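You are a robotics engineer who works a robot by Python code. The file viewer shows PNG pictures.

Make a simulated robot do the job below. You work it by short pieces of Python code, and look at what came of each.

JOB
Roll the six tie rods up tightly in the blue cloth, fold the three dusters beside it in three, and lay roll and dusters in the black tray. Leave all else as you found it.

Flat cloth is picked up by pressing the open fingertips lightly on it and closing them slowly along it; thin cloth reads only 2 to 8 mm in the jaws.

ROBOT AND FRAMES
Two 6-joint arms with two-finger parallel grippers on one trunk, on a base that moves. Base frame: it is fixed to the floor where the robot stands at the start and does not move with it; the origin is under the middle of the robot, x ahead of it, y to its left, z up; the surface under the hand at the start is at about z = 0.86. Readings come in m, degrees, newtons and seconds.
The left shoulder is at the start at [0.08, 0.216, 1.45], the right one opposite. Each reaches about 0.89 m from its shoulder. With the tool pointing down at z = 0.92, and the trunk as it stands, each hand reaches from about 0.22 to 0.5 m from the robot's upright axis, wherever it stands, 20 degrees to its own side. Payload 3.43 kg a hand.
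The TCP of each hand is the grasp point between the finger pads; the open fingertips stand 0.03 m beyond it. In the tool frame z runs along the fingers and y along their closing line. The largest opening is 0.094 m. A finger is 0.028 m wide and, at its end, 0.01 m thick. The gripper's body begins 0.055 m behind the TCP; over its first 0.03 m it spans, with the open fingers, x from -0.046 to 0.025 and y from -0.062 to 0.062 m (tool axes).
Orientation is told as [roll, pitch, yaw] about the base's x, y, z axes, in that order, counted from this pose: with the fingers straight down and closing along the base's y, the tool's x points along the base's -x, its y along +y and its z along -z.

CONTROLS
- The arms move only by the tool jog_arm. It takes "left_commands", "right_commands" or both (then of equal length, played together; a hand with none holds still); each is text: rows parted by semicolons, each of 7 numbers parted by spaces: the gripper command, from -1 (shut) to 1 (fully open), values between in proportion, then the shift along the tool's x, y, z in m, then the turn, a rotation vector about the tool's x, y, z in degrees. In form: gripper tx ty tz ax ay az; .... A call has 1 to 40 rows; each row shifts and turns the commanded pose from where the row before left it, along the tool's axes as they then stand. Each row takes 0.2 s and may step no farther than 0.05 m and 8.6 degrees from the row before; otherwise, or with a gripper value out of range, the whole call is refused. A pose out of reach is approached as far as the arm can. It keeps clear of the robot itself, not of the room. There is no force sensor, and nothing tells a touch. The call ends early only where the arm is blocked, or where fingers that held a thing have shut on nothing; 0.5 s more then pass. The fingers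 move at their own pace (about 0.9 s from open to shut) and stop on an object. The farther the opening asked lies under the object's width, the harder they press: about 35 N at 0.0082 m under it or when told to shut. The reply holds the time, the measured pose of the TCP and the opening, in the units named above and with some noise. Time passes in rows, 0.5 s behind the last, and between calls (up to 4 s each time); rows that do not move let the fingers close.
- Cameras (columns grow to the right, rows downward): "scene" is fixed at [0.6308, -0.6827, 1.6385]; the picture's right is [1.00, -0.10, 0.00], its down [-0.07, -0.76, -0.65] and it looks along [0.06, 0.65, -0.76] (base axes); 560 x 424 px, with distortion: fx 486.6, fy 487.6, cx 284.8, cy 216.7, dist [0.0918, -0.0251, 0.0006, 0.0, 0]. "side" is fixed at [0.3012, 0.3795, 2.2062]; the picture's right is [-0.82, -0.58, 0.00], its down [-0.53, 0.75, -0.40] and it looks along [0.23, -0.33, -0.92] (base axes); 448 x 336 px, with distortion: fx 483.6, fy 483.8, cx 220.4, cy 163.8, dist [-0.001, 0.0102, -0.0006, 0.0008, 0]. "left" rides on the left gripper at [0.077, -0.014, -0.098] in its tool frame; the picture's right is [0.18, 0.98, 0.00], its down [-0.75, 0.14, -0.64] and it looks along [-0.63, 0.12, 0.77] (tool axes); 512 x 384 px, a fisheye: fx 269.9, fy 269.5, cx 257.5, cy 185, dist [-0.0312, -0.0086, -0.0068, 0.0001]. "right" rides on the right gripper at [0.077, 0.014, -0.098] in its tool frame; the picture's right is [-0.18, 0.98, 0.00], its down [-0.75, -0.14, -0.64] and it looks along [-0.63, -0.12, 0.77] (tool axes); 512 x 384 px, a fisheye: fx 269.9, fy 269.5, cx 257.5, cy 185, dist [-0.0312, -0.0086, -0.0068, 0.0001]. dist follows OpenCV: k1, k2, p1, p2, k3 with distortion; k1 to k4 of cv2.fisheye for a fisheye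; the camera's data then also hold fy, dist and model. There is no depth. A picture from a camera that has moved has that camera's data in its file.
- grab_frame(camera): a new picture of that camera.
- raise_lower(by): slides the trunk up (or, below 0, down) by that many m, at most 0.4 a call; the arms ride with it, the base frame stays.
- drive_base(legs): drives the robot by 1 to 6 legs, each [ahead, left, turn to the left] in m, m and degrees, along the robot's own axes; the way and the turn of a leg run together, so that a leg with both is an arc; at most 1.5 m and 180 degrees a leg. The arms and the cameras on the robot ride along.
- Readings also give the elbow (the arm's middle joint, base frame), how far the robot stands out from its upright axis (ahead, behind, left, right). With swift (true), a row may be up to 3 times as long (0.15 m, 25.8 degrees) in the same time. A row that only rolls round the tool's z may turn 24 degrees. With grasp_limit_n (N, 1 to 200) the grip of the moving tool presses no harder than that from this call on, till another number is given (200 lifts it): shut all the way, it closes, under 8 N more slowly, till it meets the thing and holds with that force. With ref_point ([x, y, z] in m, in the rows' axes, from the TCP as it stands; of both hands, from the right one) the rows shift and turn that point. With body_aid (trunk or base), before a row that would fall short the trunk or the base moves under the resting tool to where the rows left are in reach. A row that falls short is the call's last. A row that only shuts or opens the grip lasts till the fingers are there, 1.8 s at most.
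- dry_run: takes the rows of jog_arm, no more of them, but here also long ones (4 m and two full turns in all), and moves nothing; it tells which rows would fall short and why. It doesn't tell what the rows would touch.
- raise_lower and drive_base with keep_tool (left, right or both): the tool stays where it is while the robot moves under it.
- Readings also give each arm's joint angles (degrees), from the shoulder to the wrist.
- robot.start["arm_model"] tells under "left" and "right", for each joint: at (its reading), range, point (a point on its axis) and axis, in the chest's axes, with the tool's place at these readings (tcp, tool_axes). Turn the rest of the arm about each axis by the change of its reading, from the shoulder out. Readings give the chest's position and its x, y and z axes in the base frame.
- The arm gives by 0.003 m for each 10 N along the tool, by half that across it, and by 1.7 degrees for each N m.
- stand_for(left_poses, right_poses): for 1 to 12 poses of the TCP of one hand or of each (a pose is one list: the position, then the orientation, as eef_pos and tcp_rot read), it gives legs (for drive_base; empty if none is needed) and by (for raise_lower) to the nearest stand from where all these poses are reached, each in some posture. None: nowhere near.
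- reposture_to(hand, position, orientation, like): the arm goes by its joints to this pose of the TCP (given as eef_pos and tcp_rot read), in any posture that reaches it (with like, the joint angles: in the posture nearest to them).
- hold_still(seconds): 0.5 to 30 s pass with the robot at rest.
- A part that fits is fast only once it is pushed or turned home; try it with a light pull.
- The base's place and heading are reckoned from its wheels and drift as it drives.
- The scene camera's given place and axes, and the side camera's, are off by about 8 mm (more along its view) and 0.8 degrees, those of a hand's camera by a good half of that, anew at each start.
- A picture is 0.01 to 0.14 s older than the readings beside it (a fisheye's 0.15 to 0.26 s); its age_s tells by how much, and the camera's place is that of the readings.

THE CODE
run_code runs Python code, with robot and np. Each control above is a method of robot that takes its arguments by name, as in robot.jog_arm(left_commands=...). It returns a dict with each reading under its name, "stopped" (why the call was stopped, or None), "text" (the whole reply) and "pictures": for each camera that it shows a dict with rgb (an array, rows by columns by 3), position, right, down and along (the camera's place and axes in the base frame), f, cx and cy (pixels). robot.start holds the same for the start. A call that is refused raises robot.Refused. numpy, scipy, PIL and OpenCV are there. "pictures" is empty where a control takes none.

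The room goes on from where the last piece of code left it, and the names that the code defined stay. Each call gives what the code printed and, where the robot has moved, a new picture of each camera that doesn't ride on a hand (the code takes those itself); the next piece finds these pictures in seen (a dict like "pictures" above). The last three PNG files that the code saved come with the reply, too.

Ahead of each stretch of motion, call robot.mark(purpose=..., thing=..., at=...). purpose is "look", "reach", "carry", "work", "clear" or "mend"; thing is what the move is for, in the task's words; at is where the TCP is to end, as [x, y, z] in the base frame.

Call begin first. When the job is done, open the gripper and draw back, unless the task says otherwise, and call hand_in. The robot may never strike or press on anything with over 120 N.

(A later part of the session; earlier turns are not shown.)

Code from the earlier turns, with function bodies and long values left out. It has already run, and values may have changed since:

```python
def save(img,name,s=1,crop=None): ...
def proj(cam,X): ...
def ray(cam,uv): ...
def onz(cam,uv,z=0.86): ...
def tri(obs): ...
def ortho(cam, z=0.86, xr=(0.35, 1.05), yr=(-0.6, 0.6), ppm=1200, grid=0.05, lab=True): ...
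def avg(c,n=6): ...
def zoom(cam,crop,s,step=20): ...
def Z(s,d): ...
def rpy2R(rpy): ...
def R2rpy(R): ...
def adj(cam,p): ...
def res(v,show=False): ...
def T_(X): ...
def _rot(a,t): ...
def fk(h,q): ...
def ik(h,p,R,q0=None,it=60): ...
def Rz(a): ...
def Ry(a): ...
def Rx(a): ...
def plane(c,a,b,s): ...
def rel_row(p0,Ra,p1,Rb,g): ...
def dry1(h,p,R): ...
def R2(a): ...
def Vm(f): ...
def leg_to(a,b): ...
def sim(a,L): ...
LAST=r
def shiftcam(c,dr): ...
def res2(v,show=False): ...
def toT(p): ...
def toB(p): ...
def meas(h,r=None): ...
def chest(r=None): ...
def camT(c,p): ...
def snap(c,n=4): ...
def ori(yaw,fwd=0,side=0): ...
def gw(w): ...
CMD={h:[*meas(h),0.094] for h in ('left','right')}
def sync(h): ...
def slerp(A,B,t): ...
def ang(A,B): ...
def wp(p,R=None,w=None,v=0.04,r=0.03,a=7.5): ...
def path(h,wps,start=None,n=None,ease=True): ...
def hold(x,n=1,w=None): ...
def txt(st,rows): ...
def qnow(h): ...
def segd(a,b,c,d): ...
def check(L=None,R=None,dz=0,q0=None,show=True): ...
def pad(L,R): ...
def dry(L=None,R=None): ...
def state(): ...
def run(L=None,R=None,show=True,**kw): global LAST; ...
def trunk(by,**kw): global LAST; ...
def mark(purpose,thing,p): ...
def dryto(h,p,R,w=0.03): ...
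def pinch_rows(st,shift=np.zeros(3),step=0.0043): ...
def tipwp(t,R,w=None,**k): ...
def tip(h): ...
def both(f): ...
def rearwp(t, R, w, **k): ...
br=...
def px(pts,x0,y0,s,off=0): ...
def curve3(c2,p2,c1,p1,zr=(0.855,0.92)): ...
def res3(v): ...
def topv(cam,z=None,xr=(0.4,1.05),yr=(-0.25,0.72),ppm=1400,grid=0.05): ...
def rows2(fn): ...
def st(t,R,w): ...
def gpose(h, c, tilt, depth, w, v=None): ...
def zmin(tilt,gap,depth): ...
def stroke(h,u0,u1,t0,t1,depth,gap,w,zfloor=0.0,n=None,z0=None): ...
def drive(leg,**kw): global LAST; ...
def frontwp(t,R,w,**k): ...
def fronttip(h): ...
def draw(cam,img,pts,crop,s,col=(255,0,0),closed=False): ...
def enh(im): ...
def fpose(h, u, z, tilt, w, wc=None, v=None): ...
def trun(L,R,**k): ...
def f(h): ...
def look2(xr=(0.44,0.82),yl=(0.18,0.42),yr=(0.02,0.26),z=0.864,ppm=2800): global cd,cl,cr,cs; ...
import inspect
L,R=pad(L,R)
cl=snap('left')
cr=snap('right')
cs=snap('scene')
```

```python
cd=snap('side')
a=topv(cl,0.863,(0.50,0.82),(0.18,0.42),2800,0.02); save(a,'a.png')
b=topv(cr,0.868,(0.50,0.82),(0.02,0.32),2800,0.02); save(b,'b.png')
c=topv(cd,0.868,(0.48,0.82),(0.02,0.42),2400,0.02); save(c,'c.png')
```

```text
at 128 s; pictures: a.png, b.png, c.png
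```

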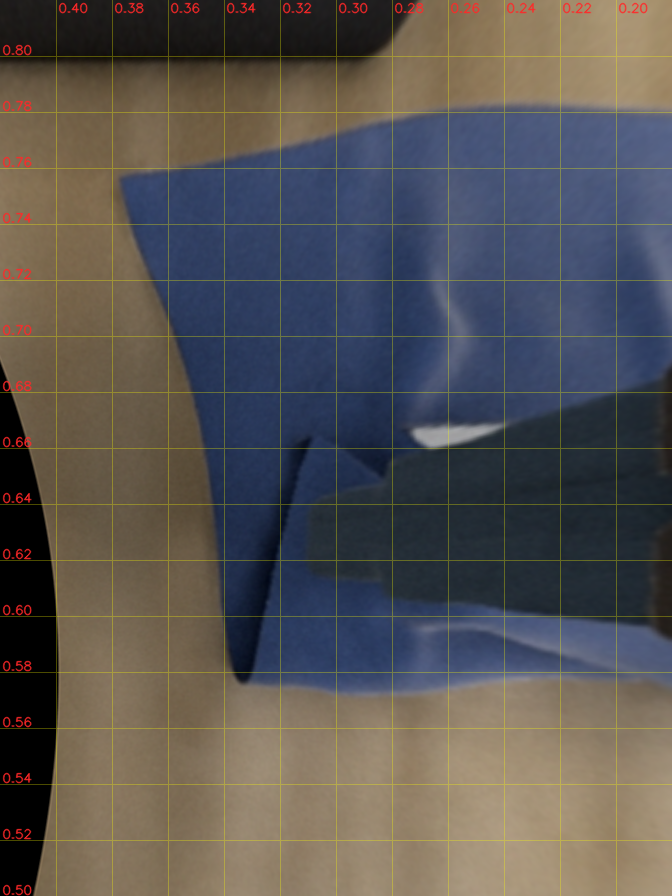

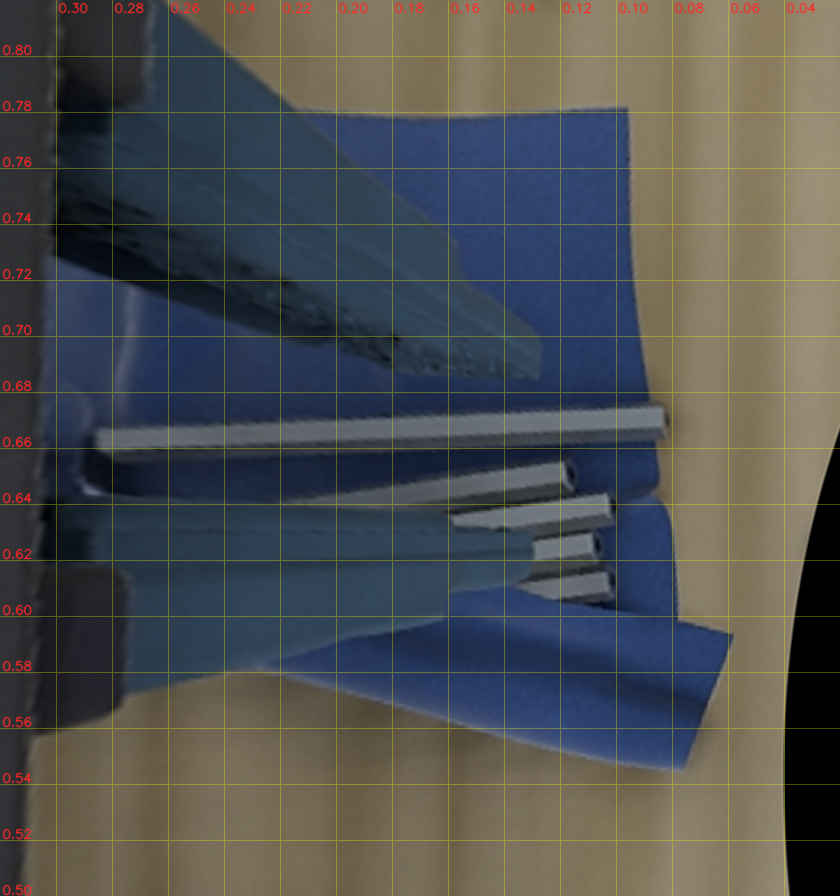

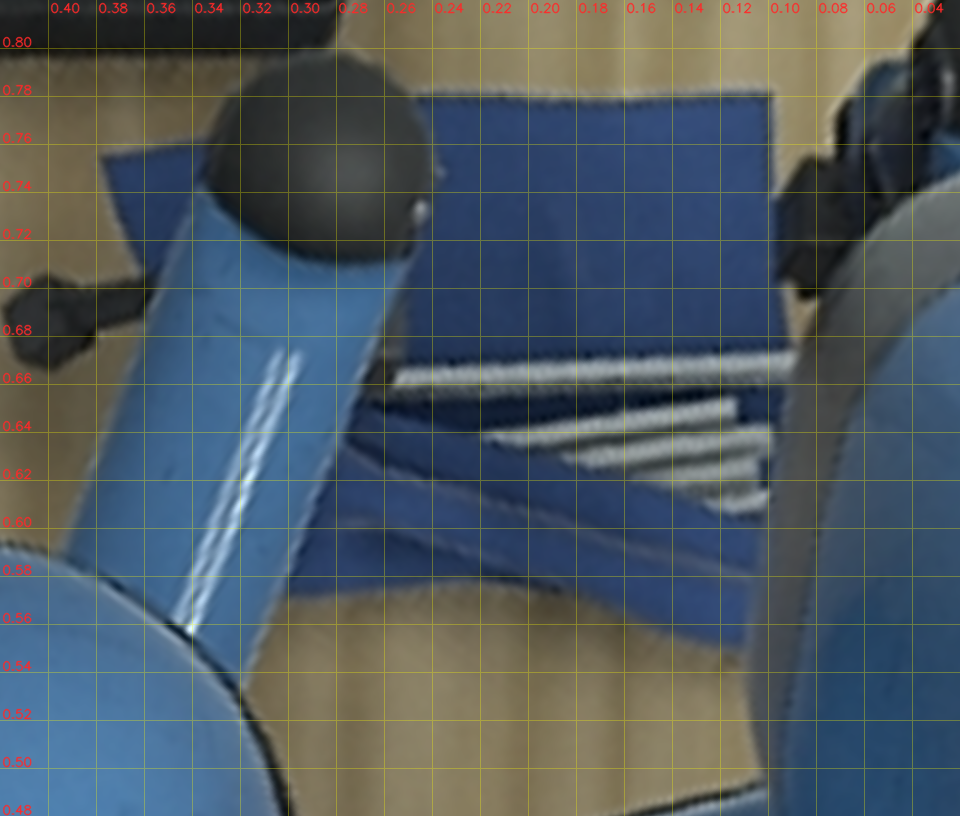

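```python
cs=snap('scene',8); cd=snap('side',8); cr=snap('right',6)
save(br(cs['rgb'],0.6),'a.png',9,(205,185,305,270))
save(br(cd['rgb'],0.6),'b.png',10,(160,130,245,215))
save(br(cr['rgb'],0.6),'c.png',5,(200,10,400,220))
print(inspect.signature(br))
```

```text
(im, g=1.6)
at 128 s; pictures: a.png, b.png, c.png
```

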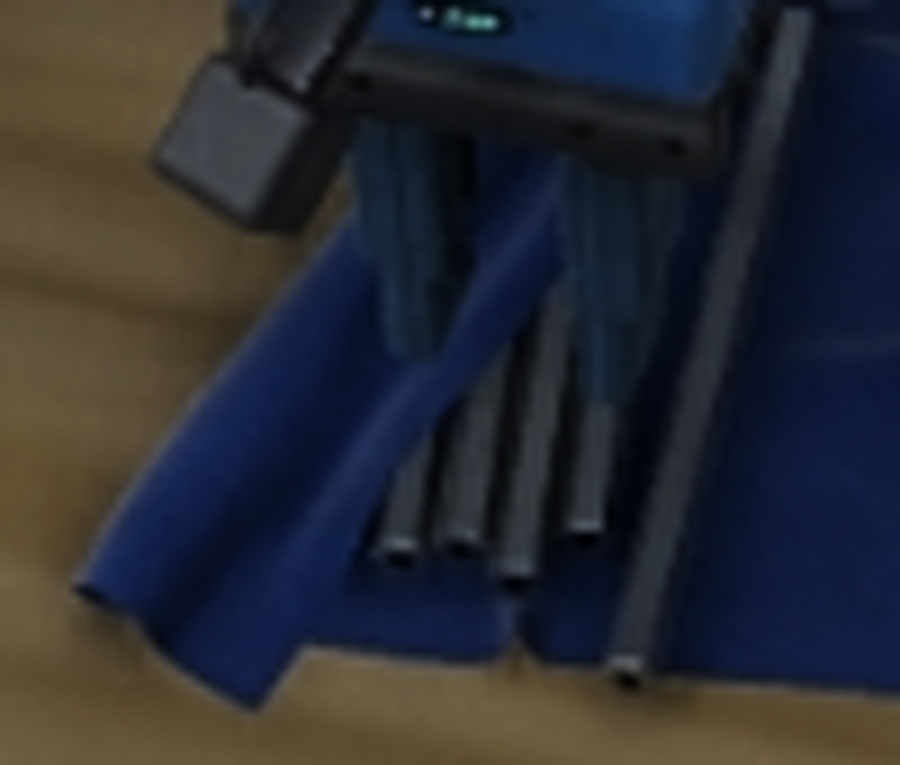

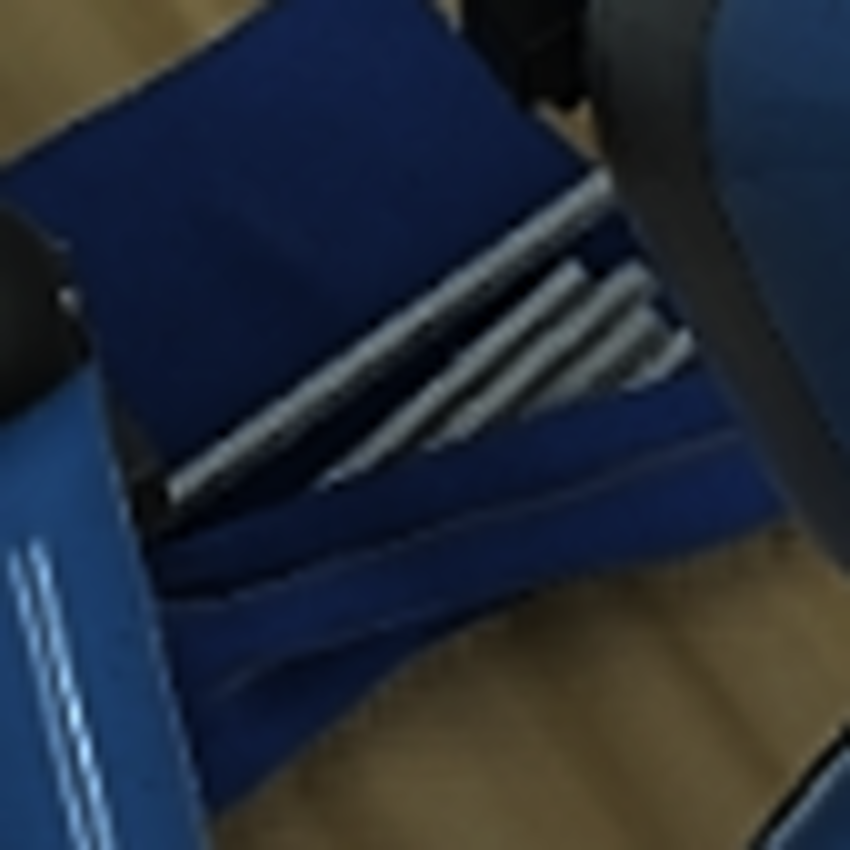

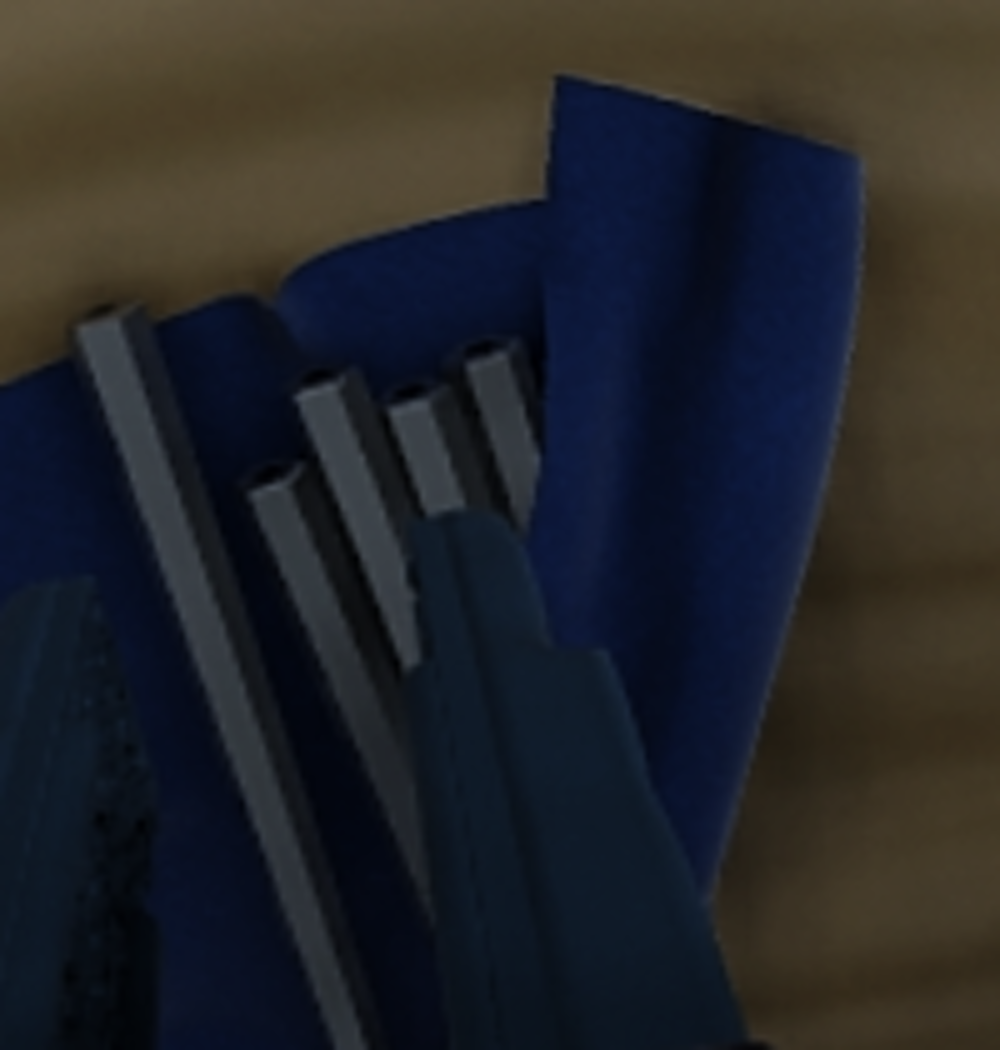

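```python
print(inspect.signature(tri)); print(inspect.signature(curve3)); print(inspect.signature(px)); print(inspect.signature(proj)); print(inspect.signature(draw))
cl=snap('left',6)
save(br(cl['rgb'],1.5),'a.png',5,(160,60,360,260))
save(br(cs['rgb'],1.5),'b.png',10,(250,155,330,235))
save(br(cd['rgb'],1.5),'c.png',10,(160,130,245,215))
try:
    print(tri([(cs,(233.3,263.9)),(cr,(311.4,25))]))
except Exception as e: print(e)
```

```text
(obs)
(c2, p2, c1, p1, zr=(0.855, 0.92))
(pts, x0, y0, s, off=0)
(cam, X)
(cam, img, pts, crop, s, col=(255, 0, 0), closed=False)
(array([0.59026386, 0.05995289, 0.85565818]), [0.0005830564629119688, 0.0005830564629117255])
at 128 s; pictures: a.png, b.png, c.png
```

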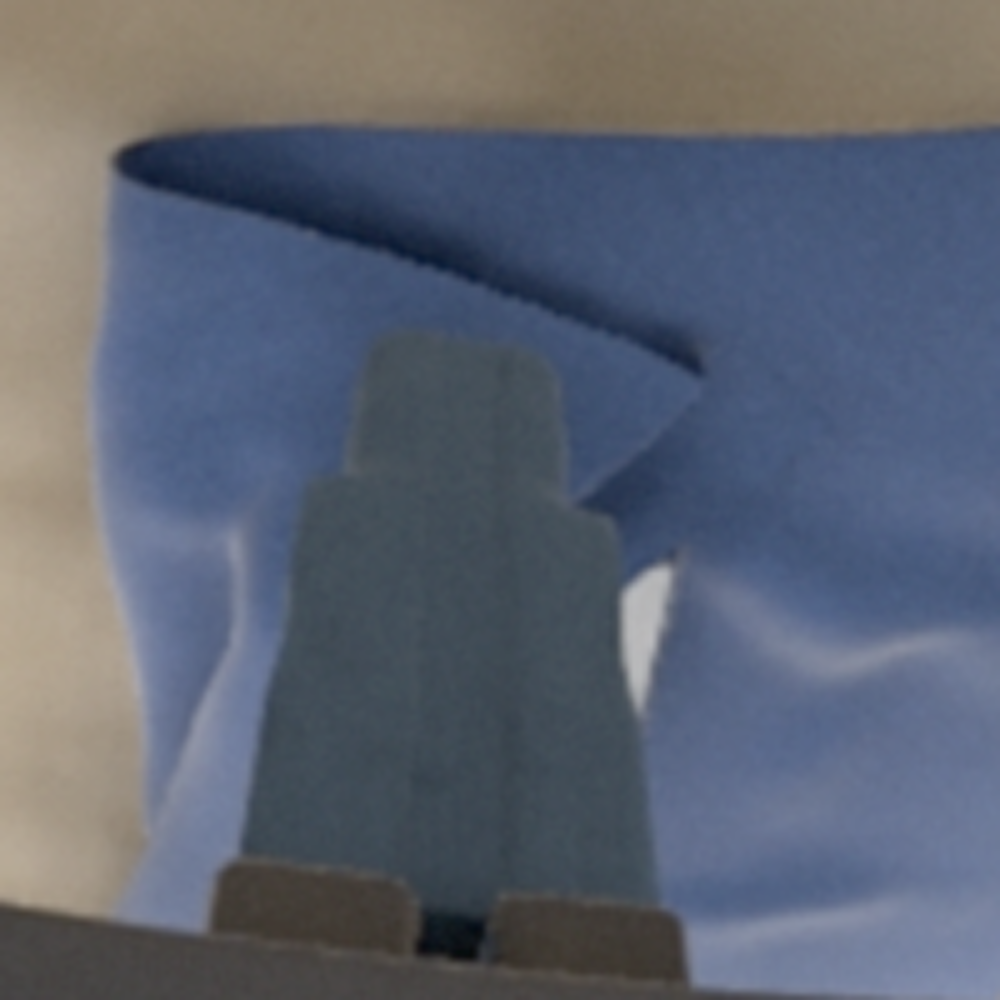

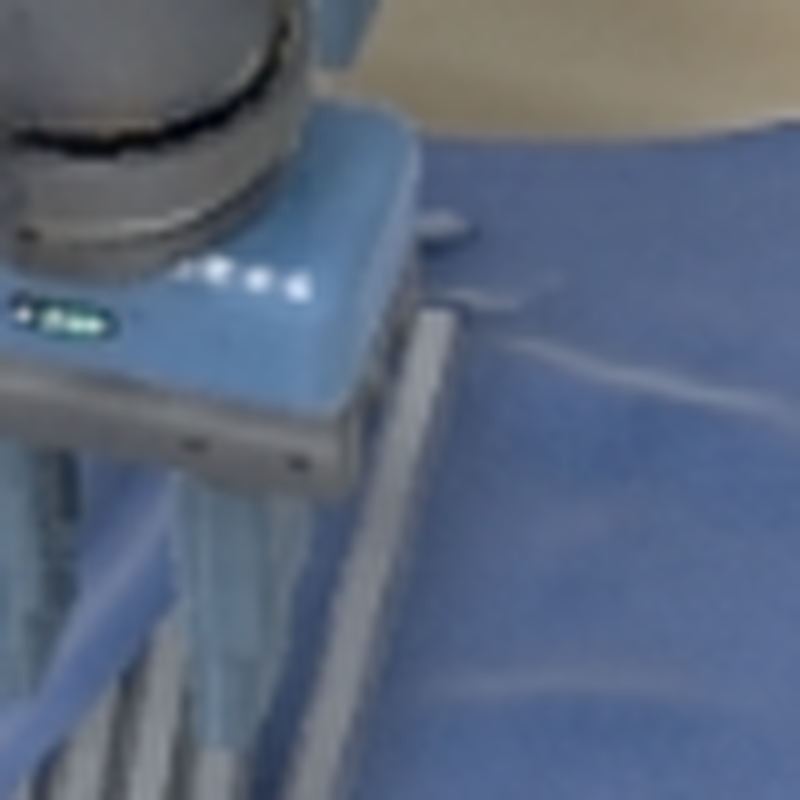

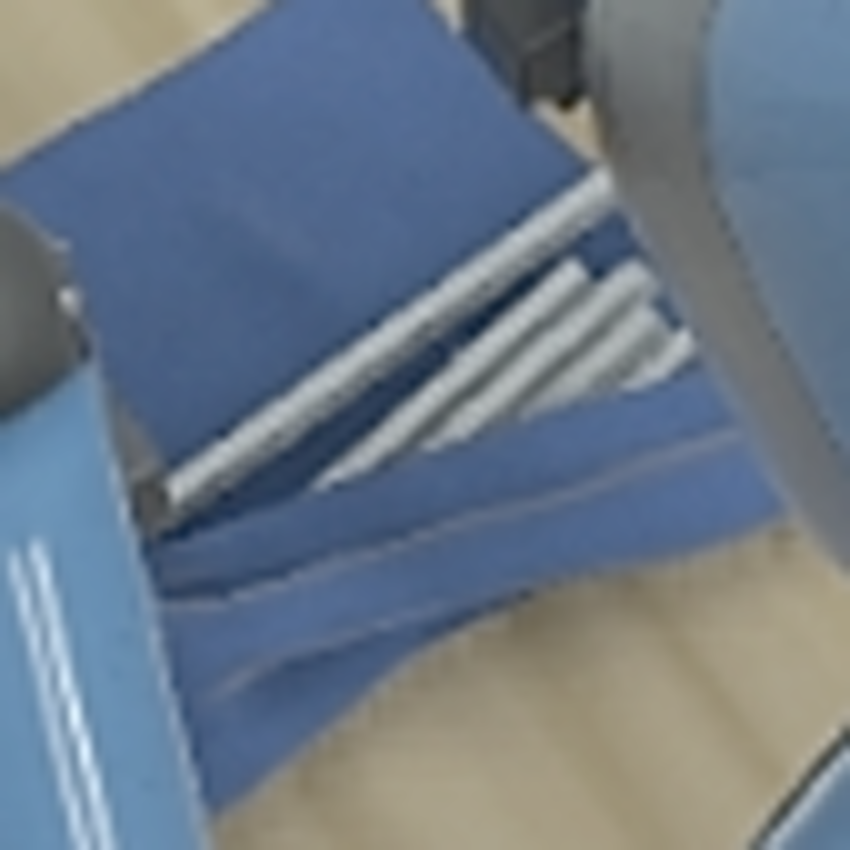

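```python
print(tri([(cs,(297,177.8)),(cl,(300.6,135.4))]))
pd_=px([(150,540),(320,488),(430,447),(530,412),(625,390),(695,362)],160,130,10)
pr_=px([(557,75),(548,200),(543,350),(538,480),(530,540)],200,10,5)
ps_=px([(255,710),(305,645),(375,535),(425,440),(490,345),(555,275)],205,185,9)
for nm,(c2,p2,c1,p1) in {'r/s':(cr,pr_,cs,ps_),'d/s':(cd,pd_,cs,ps_),'d/r':(cd,pd_,cr,pr_),'s/d':(cs,ps_,cd,pd_)}.items():
    print(nm); 
    try: print(np.round(curve3(c2,p2,c1,p1),4))
    except Exception as e: print(e)
for z in (0.865,0.875,0.885):
    print(z,'side',np.round([onz(cd,p,z)[:2] for p in pd_],3).tolist())
    print(z,'scene',np.round([onz(cs,p,z)[:2] for p in ps_],3).tolist())
    print(z,'right',np.round([onz(cr,p,z)[:2] for p in pr_],3).tolist())
```

```text
(array([0.66259516, 0.31025287, 0.86647793]), [0.0009802897792389742, 0.0009802897792388849])
r/s
[[0.5932 0.0582 0.8673 0.0354]
 [0.5978 0.0788 0.8655 0.0357]
 [0.6026 0.1043 0.8653 0.0164]
 [0.6075 0.1246 0.8721 0.0257]
 [0.6107 0.1333 0.8761 0.0648]]
d/s
[[6.58300e-01 2.66600e-01 8.55000e-01 3.21055e+01]
 [6.42200e-01 2.16000e-01 8.55000e-01 1.32231e+01]
 [6.27500e-01 1.85400e-01 8.72800e-01 1.98290e+00]
 [6.17300e-01 1.56100e-01 8.78300e-01 6.01000e-02]
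 [6.08300e-01 1.27800e-01 8.73100e-01 5.02000e-02]
 [6.04400e-01 1.04700e-01 8.69800e-01 1.10000e-02]]
d/r
[[6.583000e-01 2.666000e-01 8.550000e-01 1.042354e+02]
 [6.422000e-01 2.160000e-01 8.550000e-01 6.973290e+01]
 [6.337000e-01 1.817000e-01 8.550000e-01 4.317890e+01]
 [6.241000e-01 1.516000e-01 8.585000e-01 1.890130e+01]
 [6.084000e-01 1.277000e-01 8.726000e-01 8.640000e-02]
 [6.038000e-01 1.052000e-01 8.716000e-01 1.619000e-01]]
s/d
[[ 0.5882  0.0612  0.855  14.7277]
 [ 0.5937  0.0804  0.855   8.4685]
 [ 0.6038  0.1036  0.8686  0.402 ]
 [ 0.6085  0.1284  0.8733  0.0662]
 [ 0.6167  0.1543  0.8786  0.0615]
 [ 0.625   0.1802  0.8758  0.0253]]
0.865 side [[0.655, 0.268], [0.639, 0.218], [0.63, 0.184], [0.622, 0.153], [0.611, 0.126], [0.606, 0.103]]
0.865 scene [[0.591, 0.055], [0.597, 0.074], [0.603, 0.106], [0.606, 0.135], [0.613, 0.165], [0.622, 0.189]]
0.865 right [[0.593, 0.058], [0.598, 0.079], [0.603, 0.104], [0.607, 0.128], [0.61, 0.139]]
0.875 side [[0.651, 0.269], [0.635, 0.22], [0.627, 0.186], [0.618, 0.155], [0.608, 0.128], [0.603, 0.106]]
0.875 scene [[0.594, 0.049], [0.599, 0.067], [0.606, 0.099], [0.609, 0.127], [0.616, 0.157], [0.625, 0.181]]
0.875 right [[0.595, 0.057], [0.599, 0.077], [0.604, 0.101], [0.608, 0.123], [0.611, 0.134]]
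0.885 side [[0.647, 0.271], [0.632, 0.221], [0.623, 0.188], [0.615, 0.158], [0.604, 0.131], [0.599, 0.109]]
0.885 scene [[0.597, 0.042], [0.602, 0.061], [0.608, 0.092], [0.612, 0.12], [0.618, 0.149], [0.627, 0.173]]
0.885 right [[0.596, 0.056], [0.601, 0.075], [0.605, 0.098], [0.609, 0.119], [0.612, 0.129]]
at 128 s; pictures: none, as the robot has not moved
```

```python
L=path('left',[wp([0.630,0.283,0.922],ori(-102),0.044,v=0.025)])
R=path('right',[wp([0.603,0.150,0.922],ori(78),0.044,v=0.03)])
L,R=pad(L,R); L+=hold(L[-1],1); R+=hold(R[-1],1)
check(L,R)
mark('mend','blue cloth flap',[0.630,0.283,0.904])
run(L,R,grasp_limit_n=20)
cl=snap('left'); cr=snap('right'); cs=snap('scene')
save(br(cl['rgb'],1.4),'a.png',4,(130,60,390,280))
save(br(cr['rgb'],1.4),'b.png',4,(130,40,390,260))
save(br(cs['rgb'],1.4),'c.png',6,(190,140,340,280))
```

```text
left n 6 margins [ 80.  68.  53. 164.  19.  97.] bad [] maxstep 4 q end [-27.   4.  90.   0. -94. -75.]
right n 6 margins [ 85.  63.  43. 164.  10.  99.] bad [] maxstep 5 q end [-22.  -3.  98.   0. -95. -56.]
arm clearance 0.032 at row 4
left joints allow a turn about the tool's z of: [90.0, -240.0]
right joints allow a turn about the tool's z of: [220.0, -110.0]
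left [0.6304 0.2833 0.9217] rpy [  -0.2    0.  -102. ] w 0.0445 err mm [ 0.4  0.3 -0.3] deg 0.2 q [-27.   4.  90.   0. -94. -75.]
right [0.6027 0.1504 0.9217] rpy [-0.3  0.2 77.9] w 0.0448 err mm [-0.3  0.4 -0.3] deg 0.4 q [-22.  -3.  98.  -0. -95. -56.]
t 130.4 chest [0.21  0.239 1.5  ]
at 130 s; pictures: scene, side, a.png, b.png, c.png
```

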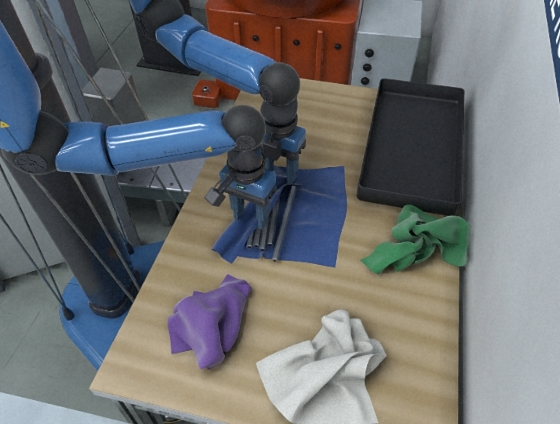

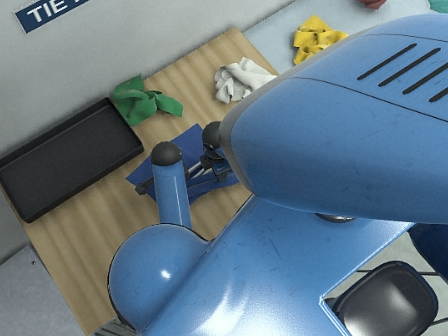

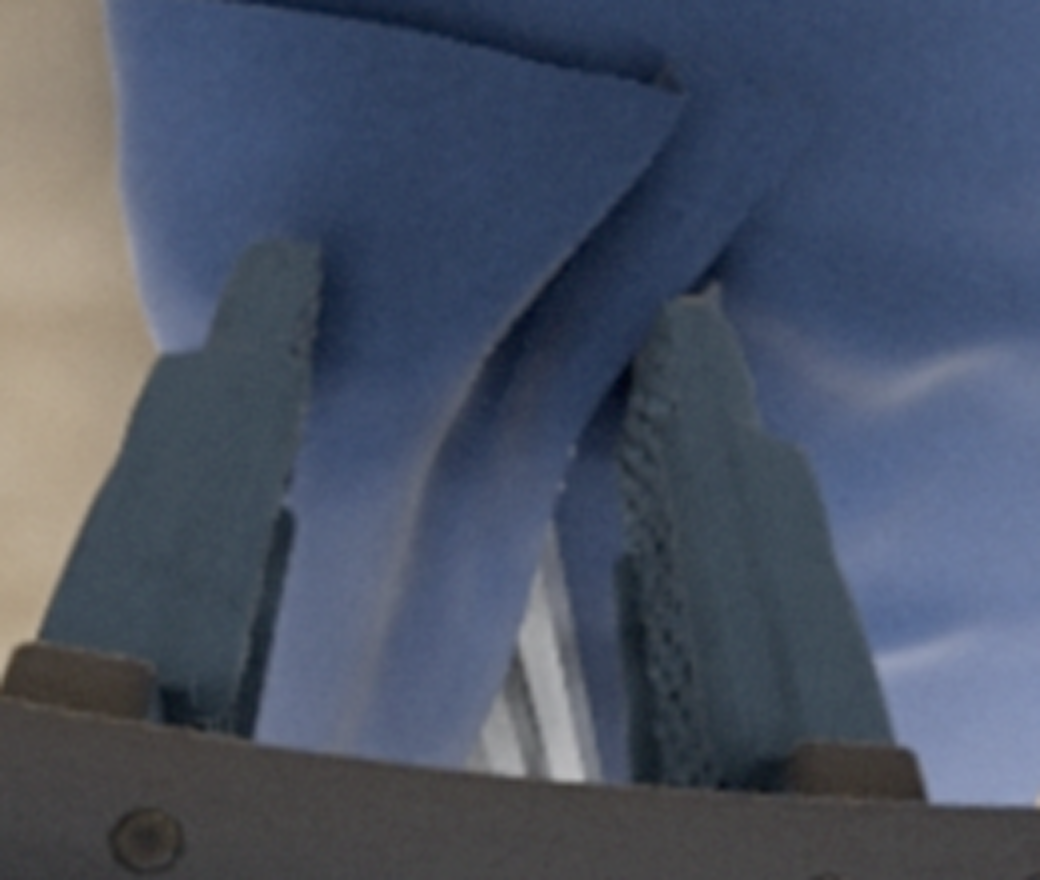

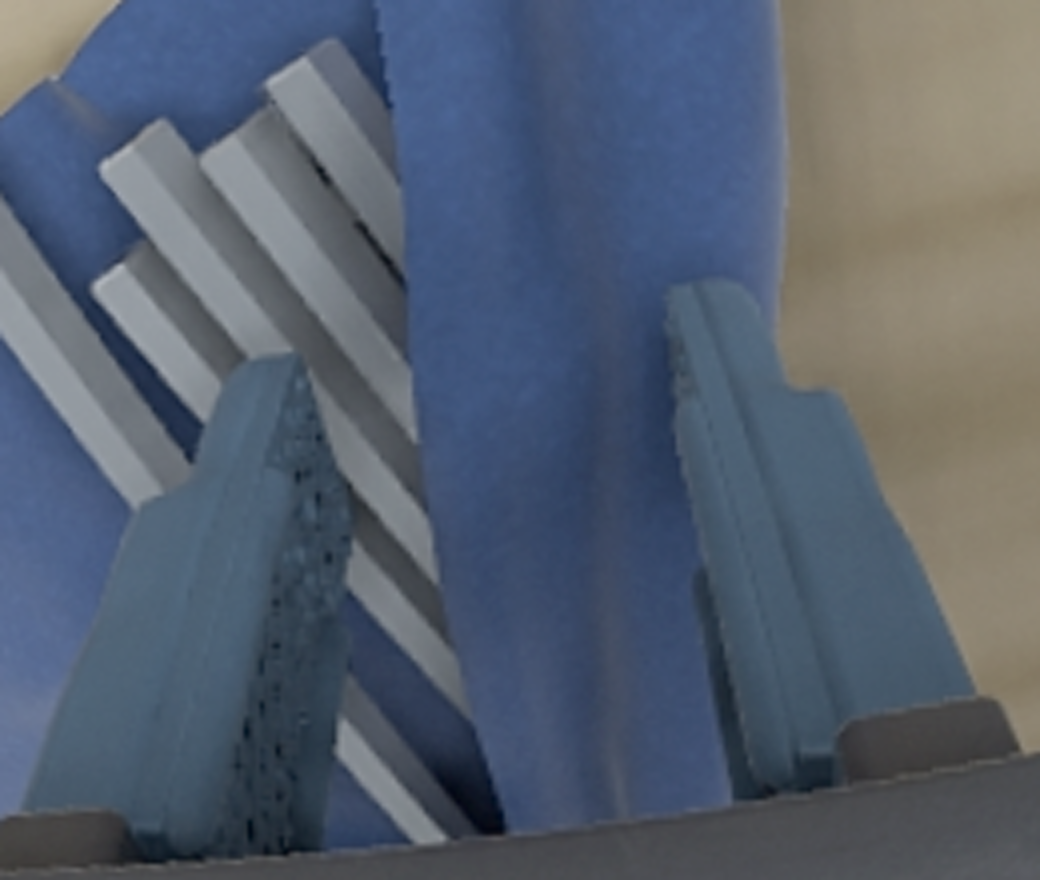

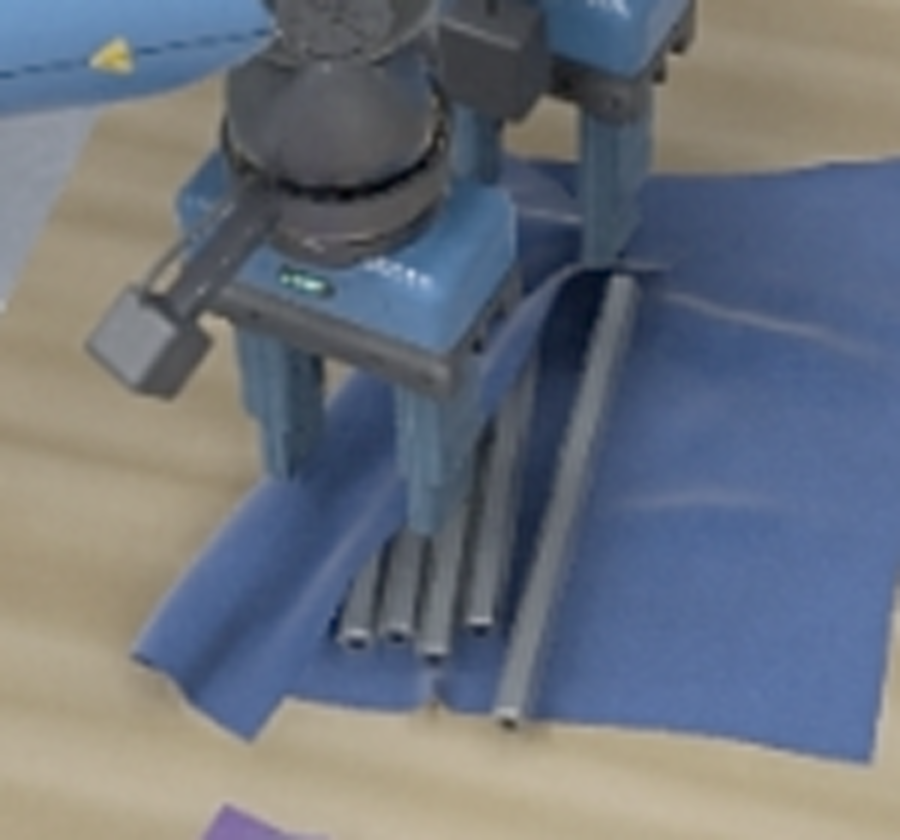

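```python
L=path('left',[wp([0.630,0.281,0.911],ori(-102),0.044,v=0.008)])
R=path('right',[wp([0.603,0.150,0.908],ori(78),0.044,v=0.008)])
L,R=pad(L,R)
run(L,R)
cl=snap('left'); cr=snap('right'); cs=snap('scene')
save(br(cl['rgb'],1.4),'a.png',4,(130,60,390,280))
save(br(cr['rgb'],1.4),'b.png',4,(130,40,390,260))
save(br(cs['rgb'],1.4),'c.png',6,(190,140,340,280))
```

```text
left joints allow a turn about the tool's z of: [90.0, -240.0]
right joints allow a turn about the tool's z of: [220.0, -110.0]
left [0.6296 0.2814 0.9167] rpy [-3.000e-01 -1.000e-01 -1.021e+02] w 0.0445 err mm [-0.4  0.4  5.7] deg 0.3 q [-27.   5.  88.   0. -93. -75.]
right [0.6023 0.1507 0.9137] rpy [-0.2 -0.1 78. ] w 0.0448 err mm [-0.7  0.7  5.7] deg 0.2 q [-22.  -3.  96.   0. -93. -56.]
t 131.1 chest [0.206 0.239 1.5  ]
at 131 s; pictures: scene, side, a.png, b.png, c.png
```

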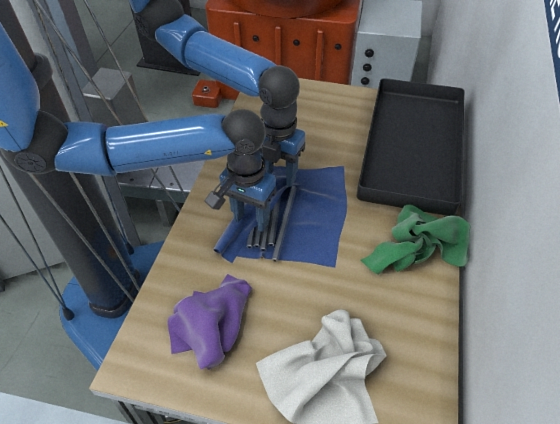

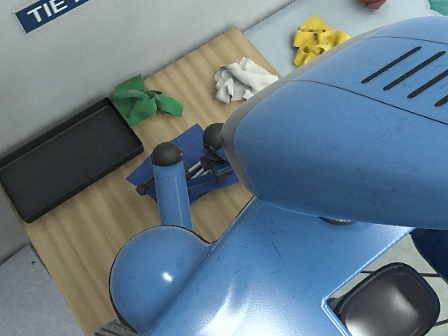

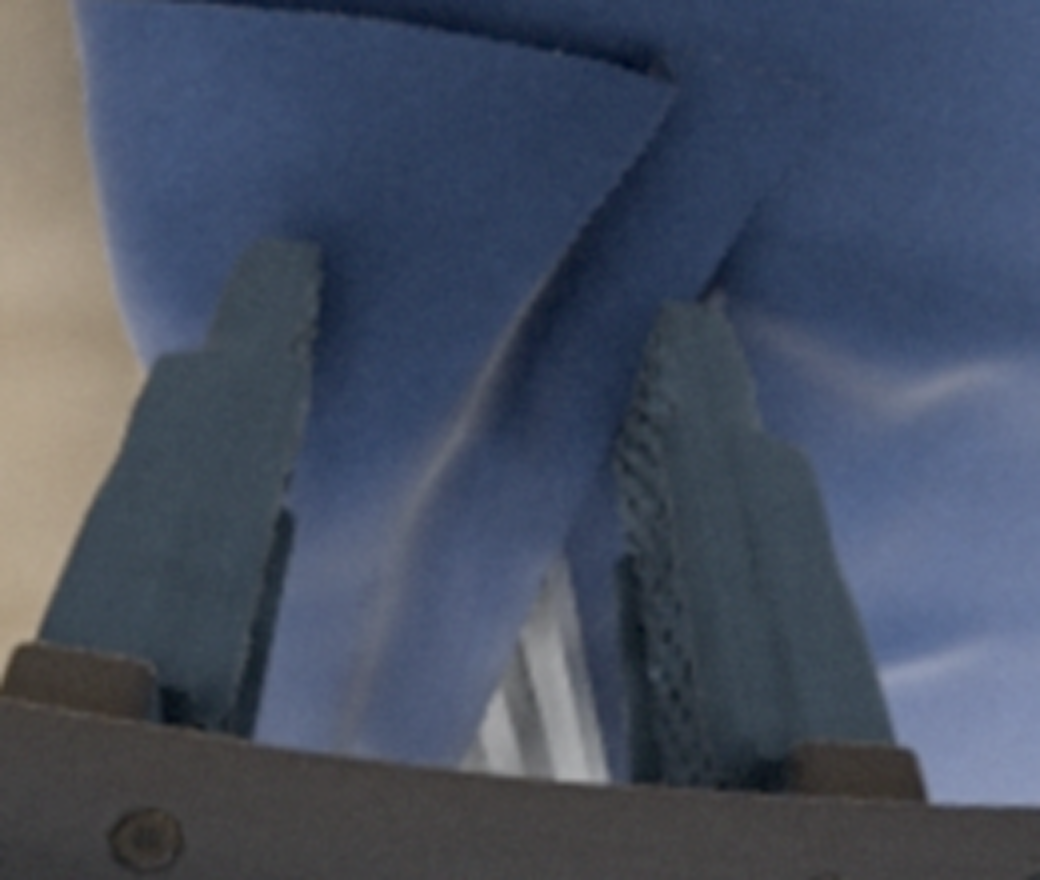

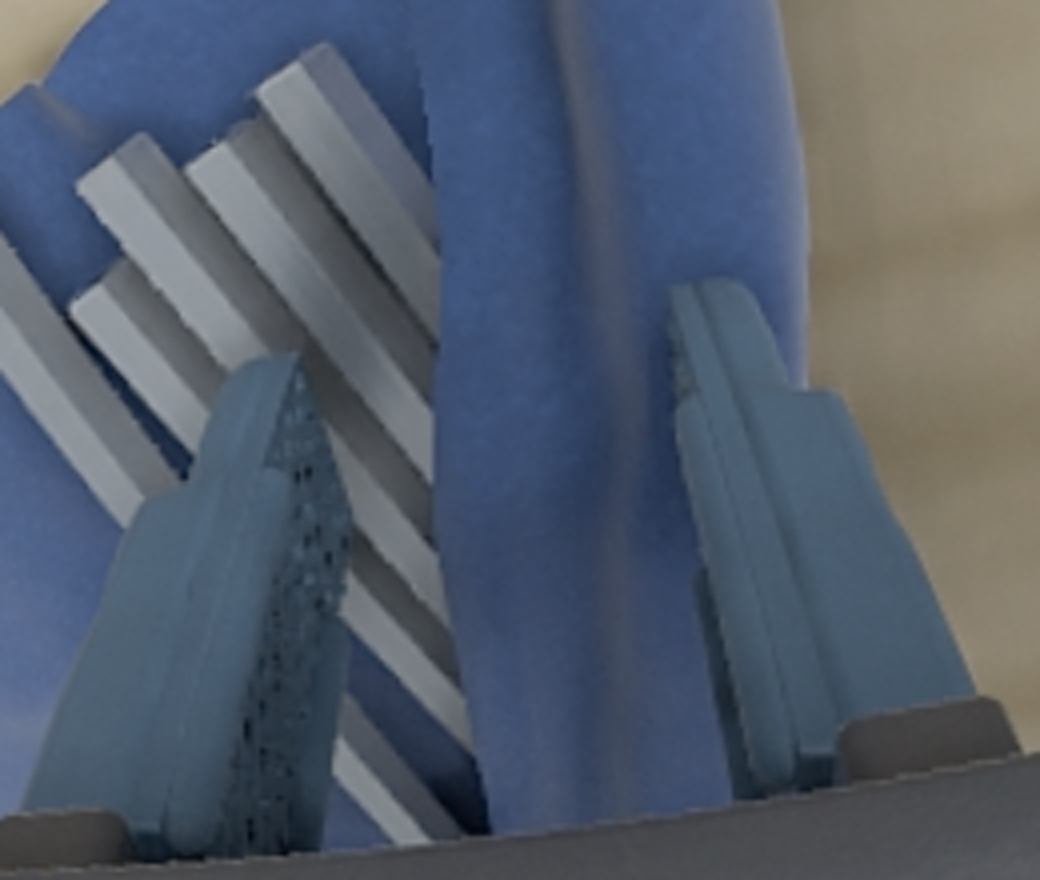

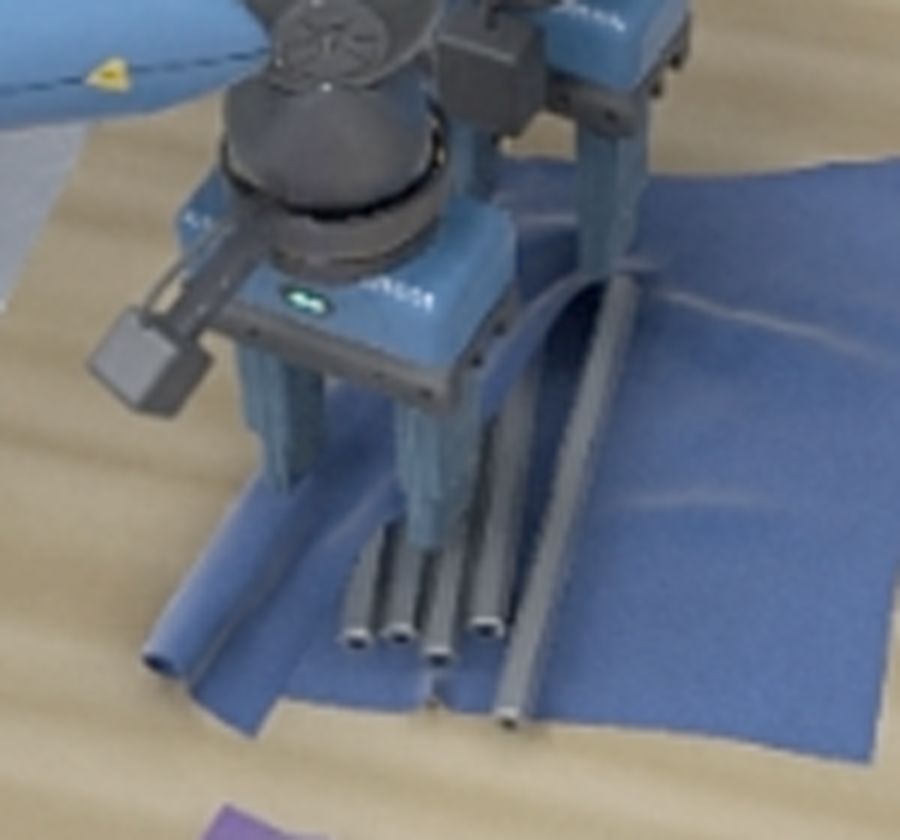

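```python
print(LAST['text'] if isinstance(LAST,dict) and 'text' in LAST else LAST)
cd=snap('side',6)
b=topv(cr,0.880,(0.52,0.70),(0.04,0.24),4500,0.01); save(b if False else br(b,1.4),'b.png')
a=topv(cl,0.880,(0.54,0.72),(0.20,0.38),4500,0.01); save(br(a,1.4),'a.png')
save(br(cr['rgb'],1.4),'c.png',2)
```

```text
time: 131.1
left_eef_pos: [0.6892, 0.0614, 0.9167]
left_tcp_rot: [-0.3, -0.1, -121.1]
left_width: 0.0445
left_joint angles: [-26.8, 4.7, 0.0, 88.1, 0.2, -93.2, -75.4]
left_elbow: [0.47, 0.288, 1.142]
right_eef_pos: [0.6209, -0.0533, 0.9137]
right_tcp_rot: [-0.2, -0.1, 59.0]
right_width: 0.0448
right_joint angles: [-22.0, -2.6, 0.0, 95.9, 0.0, -93.2, -55.9]
right_elbow: [0.304, -0.071, 1.137]
left joints allow a turn about the tool's z of: [90.0, -240.0]
right joints allow a turn about the tool's z of: [220.0, -110.0]
trunk travel left (down, up): [-0.831, 0.009]
robot x, y, heading: [0.2786, 0.1577, -18.9]
stands out: [0.47, 0.35, 0.35, 0.38]
chest position: [0.2744, 0.1589, 1.5001]
chest axes: [[0.9462, -0.3236, 0.0027], [0.3236, 0.9462, -0.0001], [-0.0025, 0.001, 1.0]]
at 131 s; pictures: b.png, a.png, c.png
```

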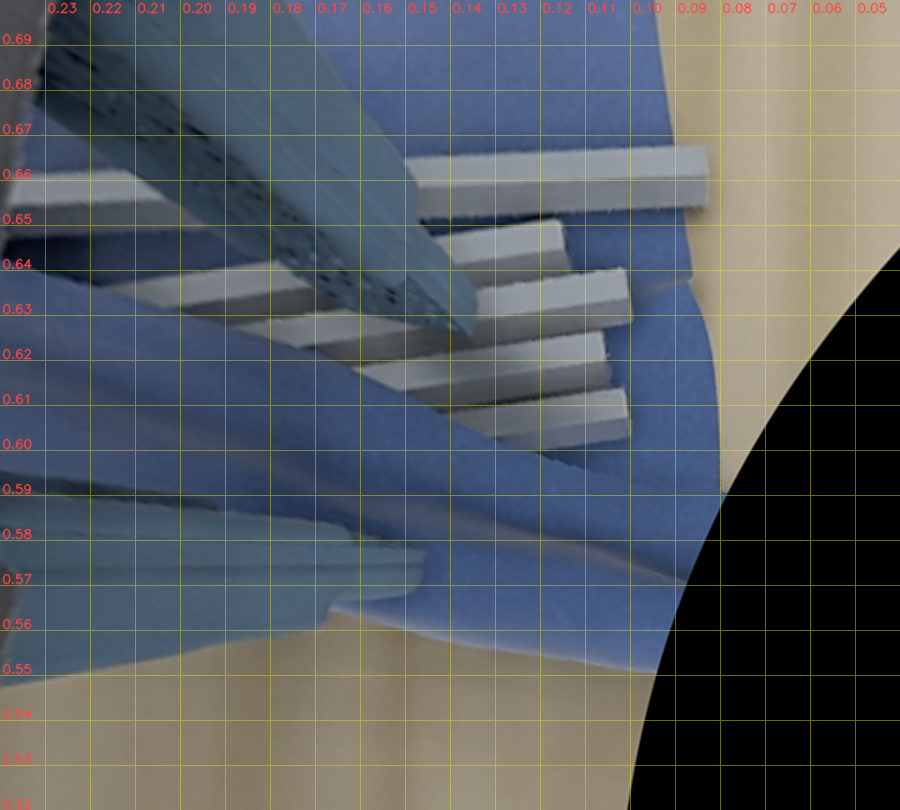

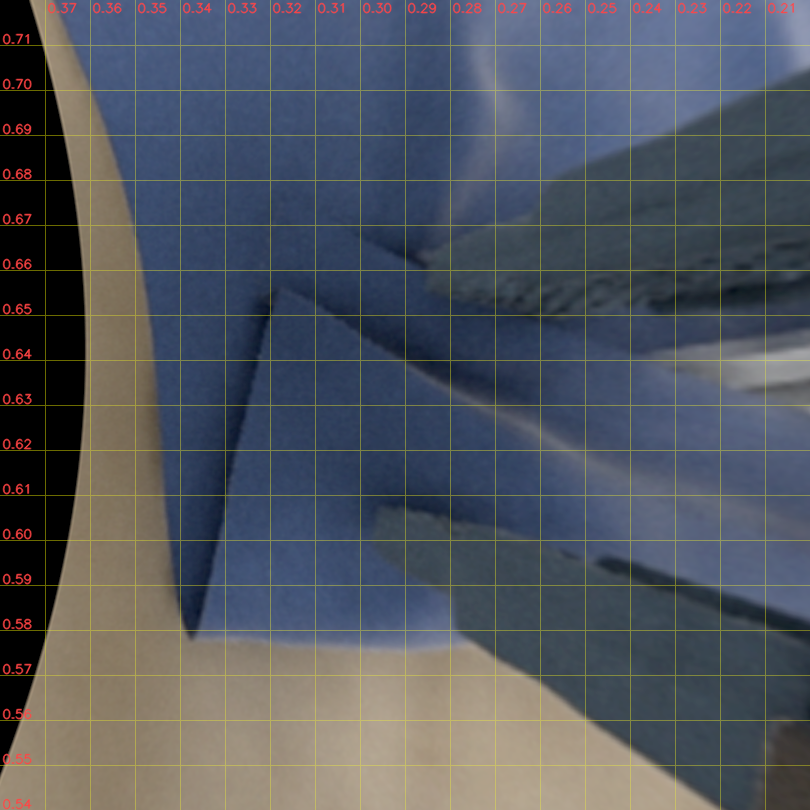

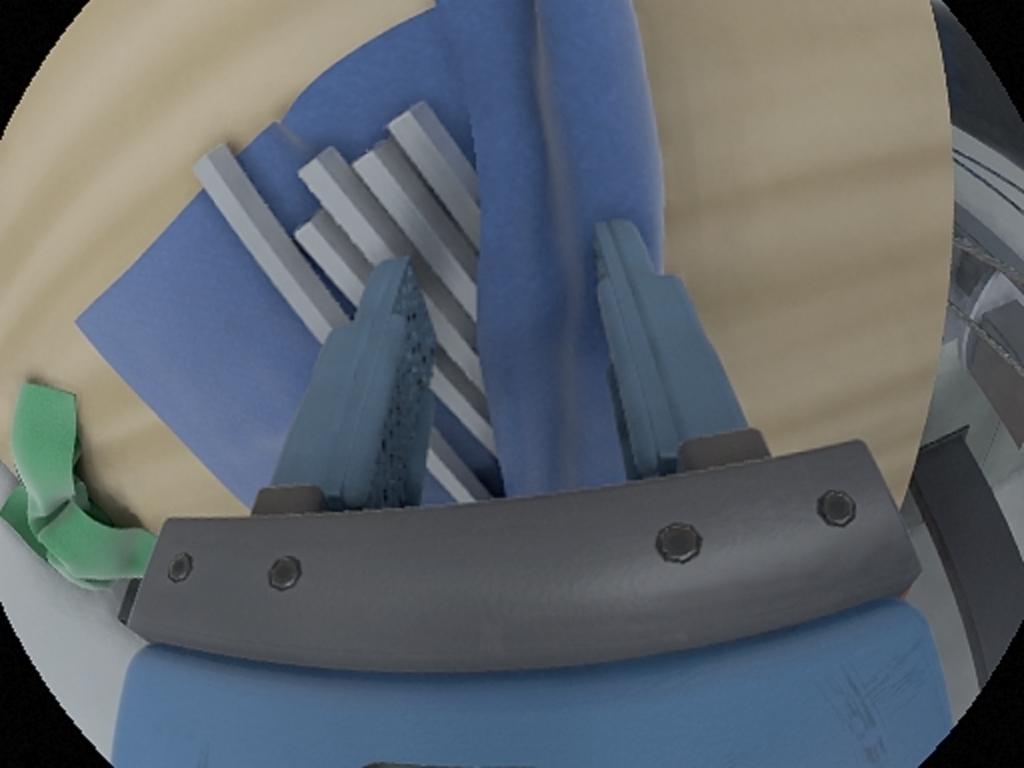

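```python
from scipy.spatial.transform import Rotation as Rot
def pose_rear(Pr,yaw,d,th,w):
    d=np.array([d[0],d[1],0.]); d/=np.linalg.norm(d); n=np.cross([0,0,1.],d)
    Q=Rot.from_rotvec(n*np.radians(th)).as_matrix()
    Rm=Q@ori(yaw); dt=Q@d
    return [np.array(Pr)+dt*w/2-0.03*Rm[:,2],Rm,w]
dd=(np.cos(np.radians(-12)),np.sin(np.radians(-12)))
rows={}
for h,yaw,c,zr in (('left',-102,(0.630,0.281),0.8853),('right',78,(0.603,0.150),0.8823)):
    Pr=[c[0]-0.022*dd[0],c[1]-0.022*dd[1],zr]
    dz=zr-0.8728
    th0=np.degrees(np.arcsin(dz/0.052))
    r=[pose_rear(Pr,yaw,dd,th0/2,0.044),pose_rear(Pr,yaw,dd,th0,0.044)]
    for w in (0.039,0.034,0.029,0.024,0.019,0.014,0.008,0.0,0.0,0.0):
        th=min(np.degrees(np.arcsin(min(dz/(w+0.008),0.9))),19)
        r.append(pose_rear(Pr,yaw,dd,th,w))
    rows[h]=r
check(rows['left'],rows['right'])
run(rows['left'],rows['right'],grasp_limit_n=20)
cl=snap('left'); cr=snap('right'); cs=snap('scene')
save(br(cl['rgb'],1.4),'a.png',2)
save(br(cr['rgb'],1.4),'b.png',2)
save(br(cs['rgb'],1.4),'c.png',6,(190,140,340,280))
```

```text
left n 12 margins [ 81.  75.  66. 160.   9.  95.] bad [] maxstep 8 q end [ -25.   14.   74.    4. -106.  -77.]
right n 12 margins [ 87.  66.  55. 154.   9. 112.] bad [] maxstep 4 q end [ -17.    5.   84.   10. -106.  -59.]
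arm clearance 0.030 at row 6
left joints allow a turn about the tool's z of: [90.0, -240.0]
right joints allow a turn about the tool's z of: [230.0, -110.0]
left [0.6187 0.2836 0.9136] rpy [ -19.    -0.3 -102.1] w 0.0019 err mm [ 0.7  0.  -0.1] deg 0.3 q [ -25.   13.   75.    5. -106.  -77.]
right [0.5914 0.1528 0.9107] rpy [19.2 -0.1 78.1] w 0.0008 err mm [0.4 0.3 0. ] deg 0.2 q [ -17.    5.   85.   10. -107.  -59.]
t 134.1 chest [0.209 0.239 1.5  ]
at 134 s; pictures: scene, side, a.png, b.png, c.png
```

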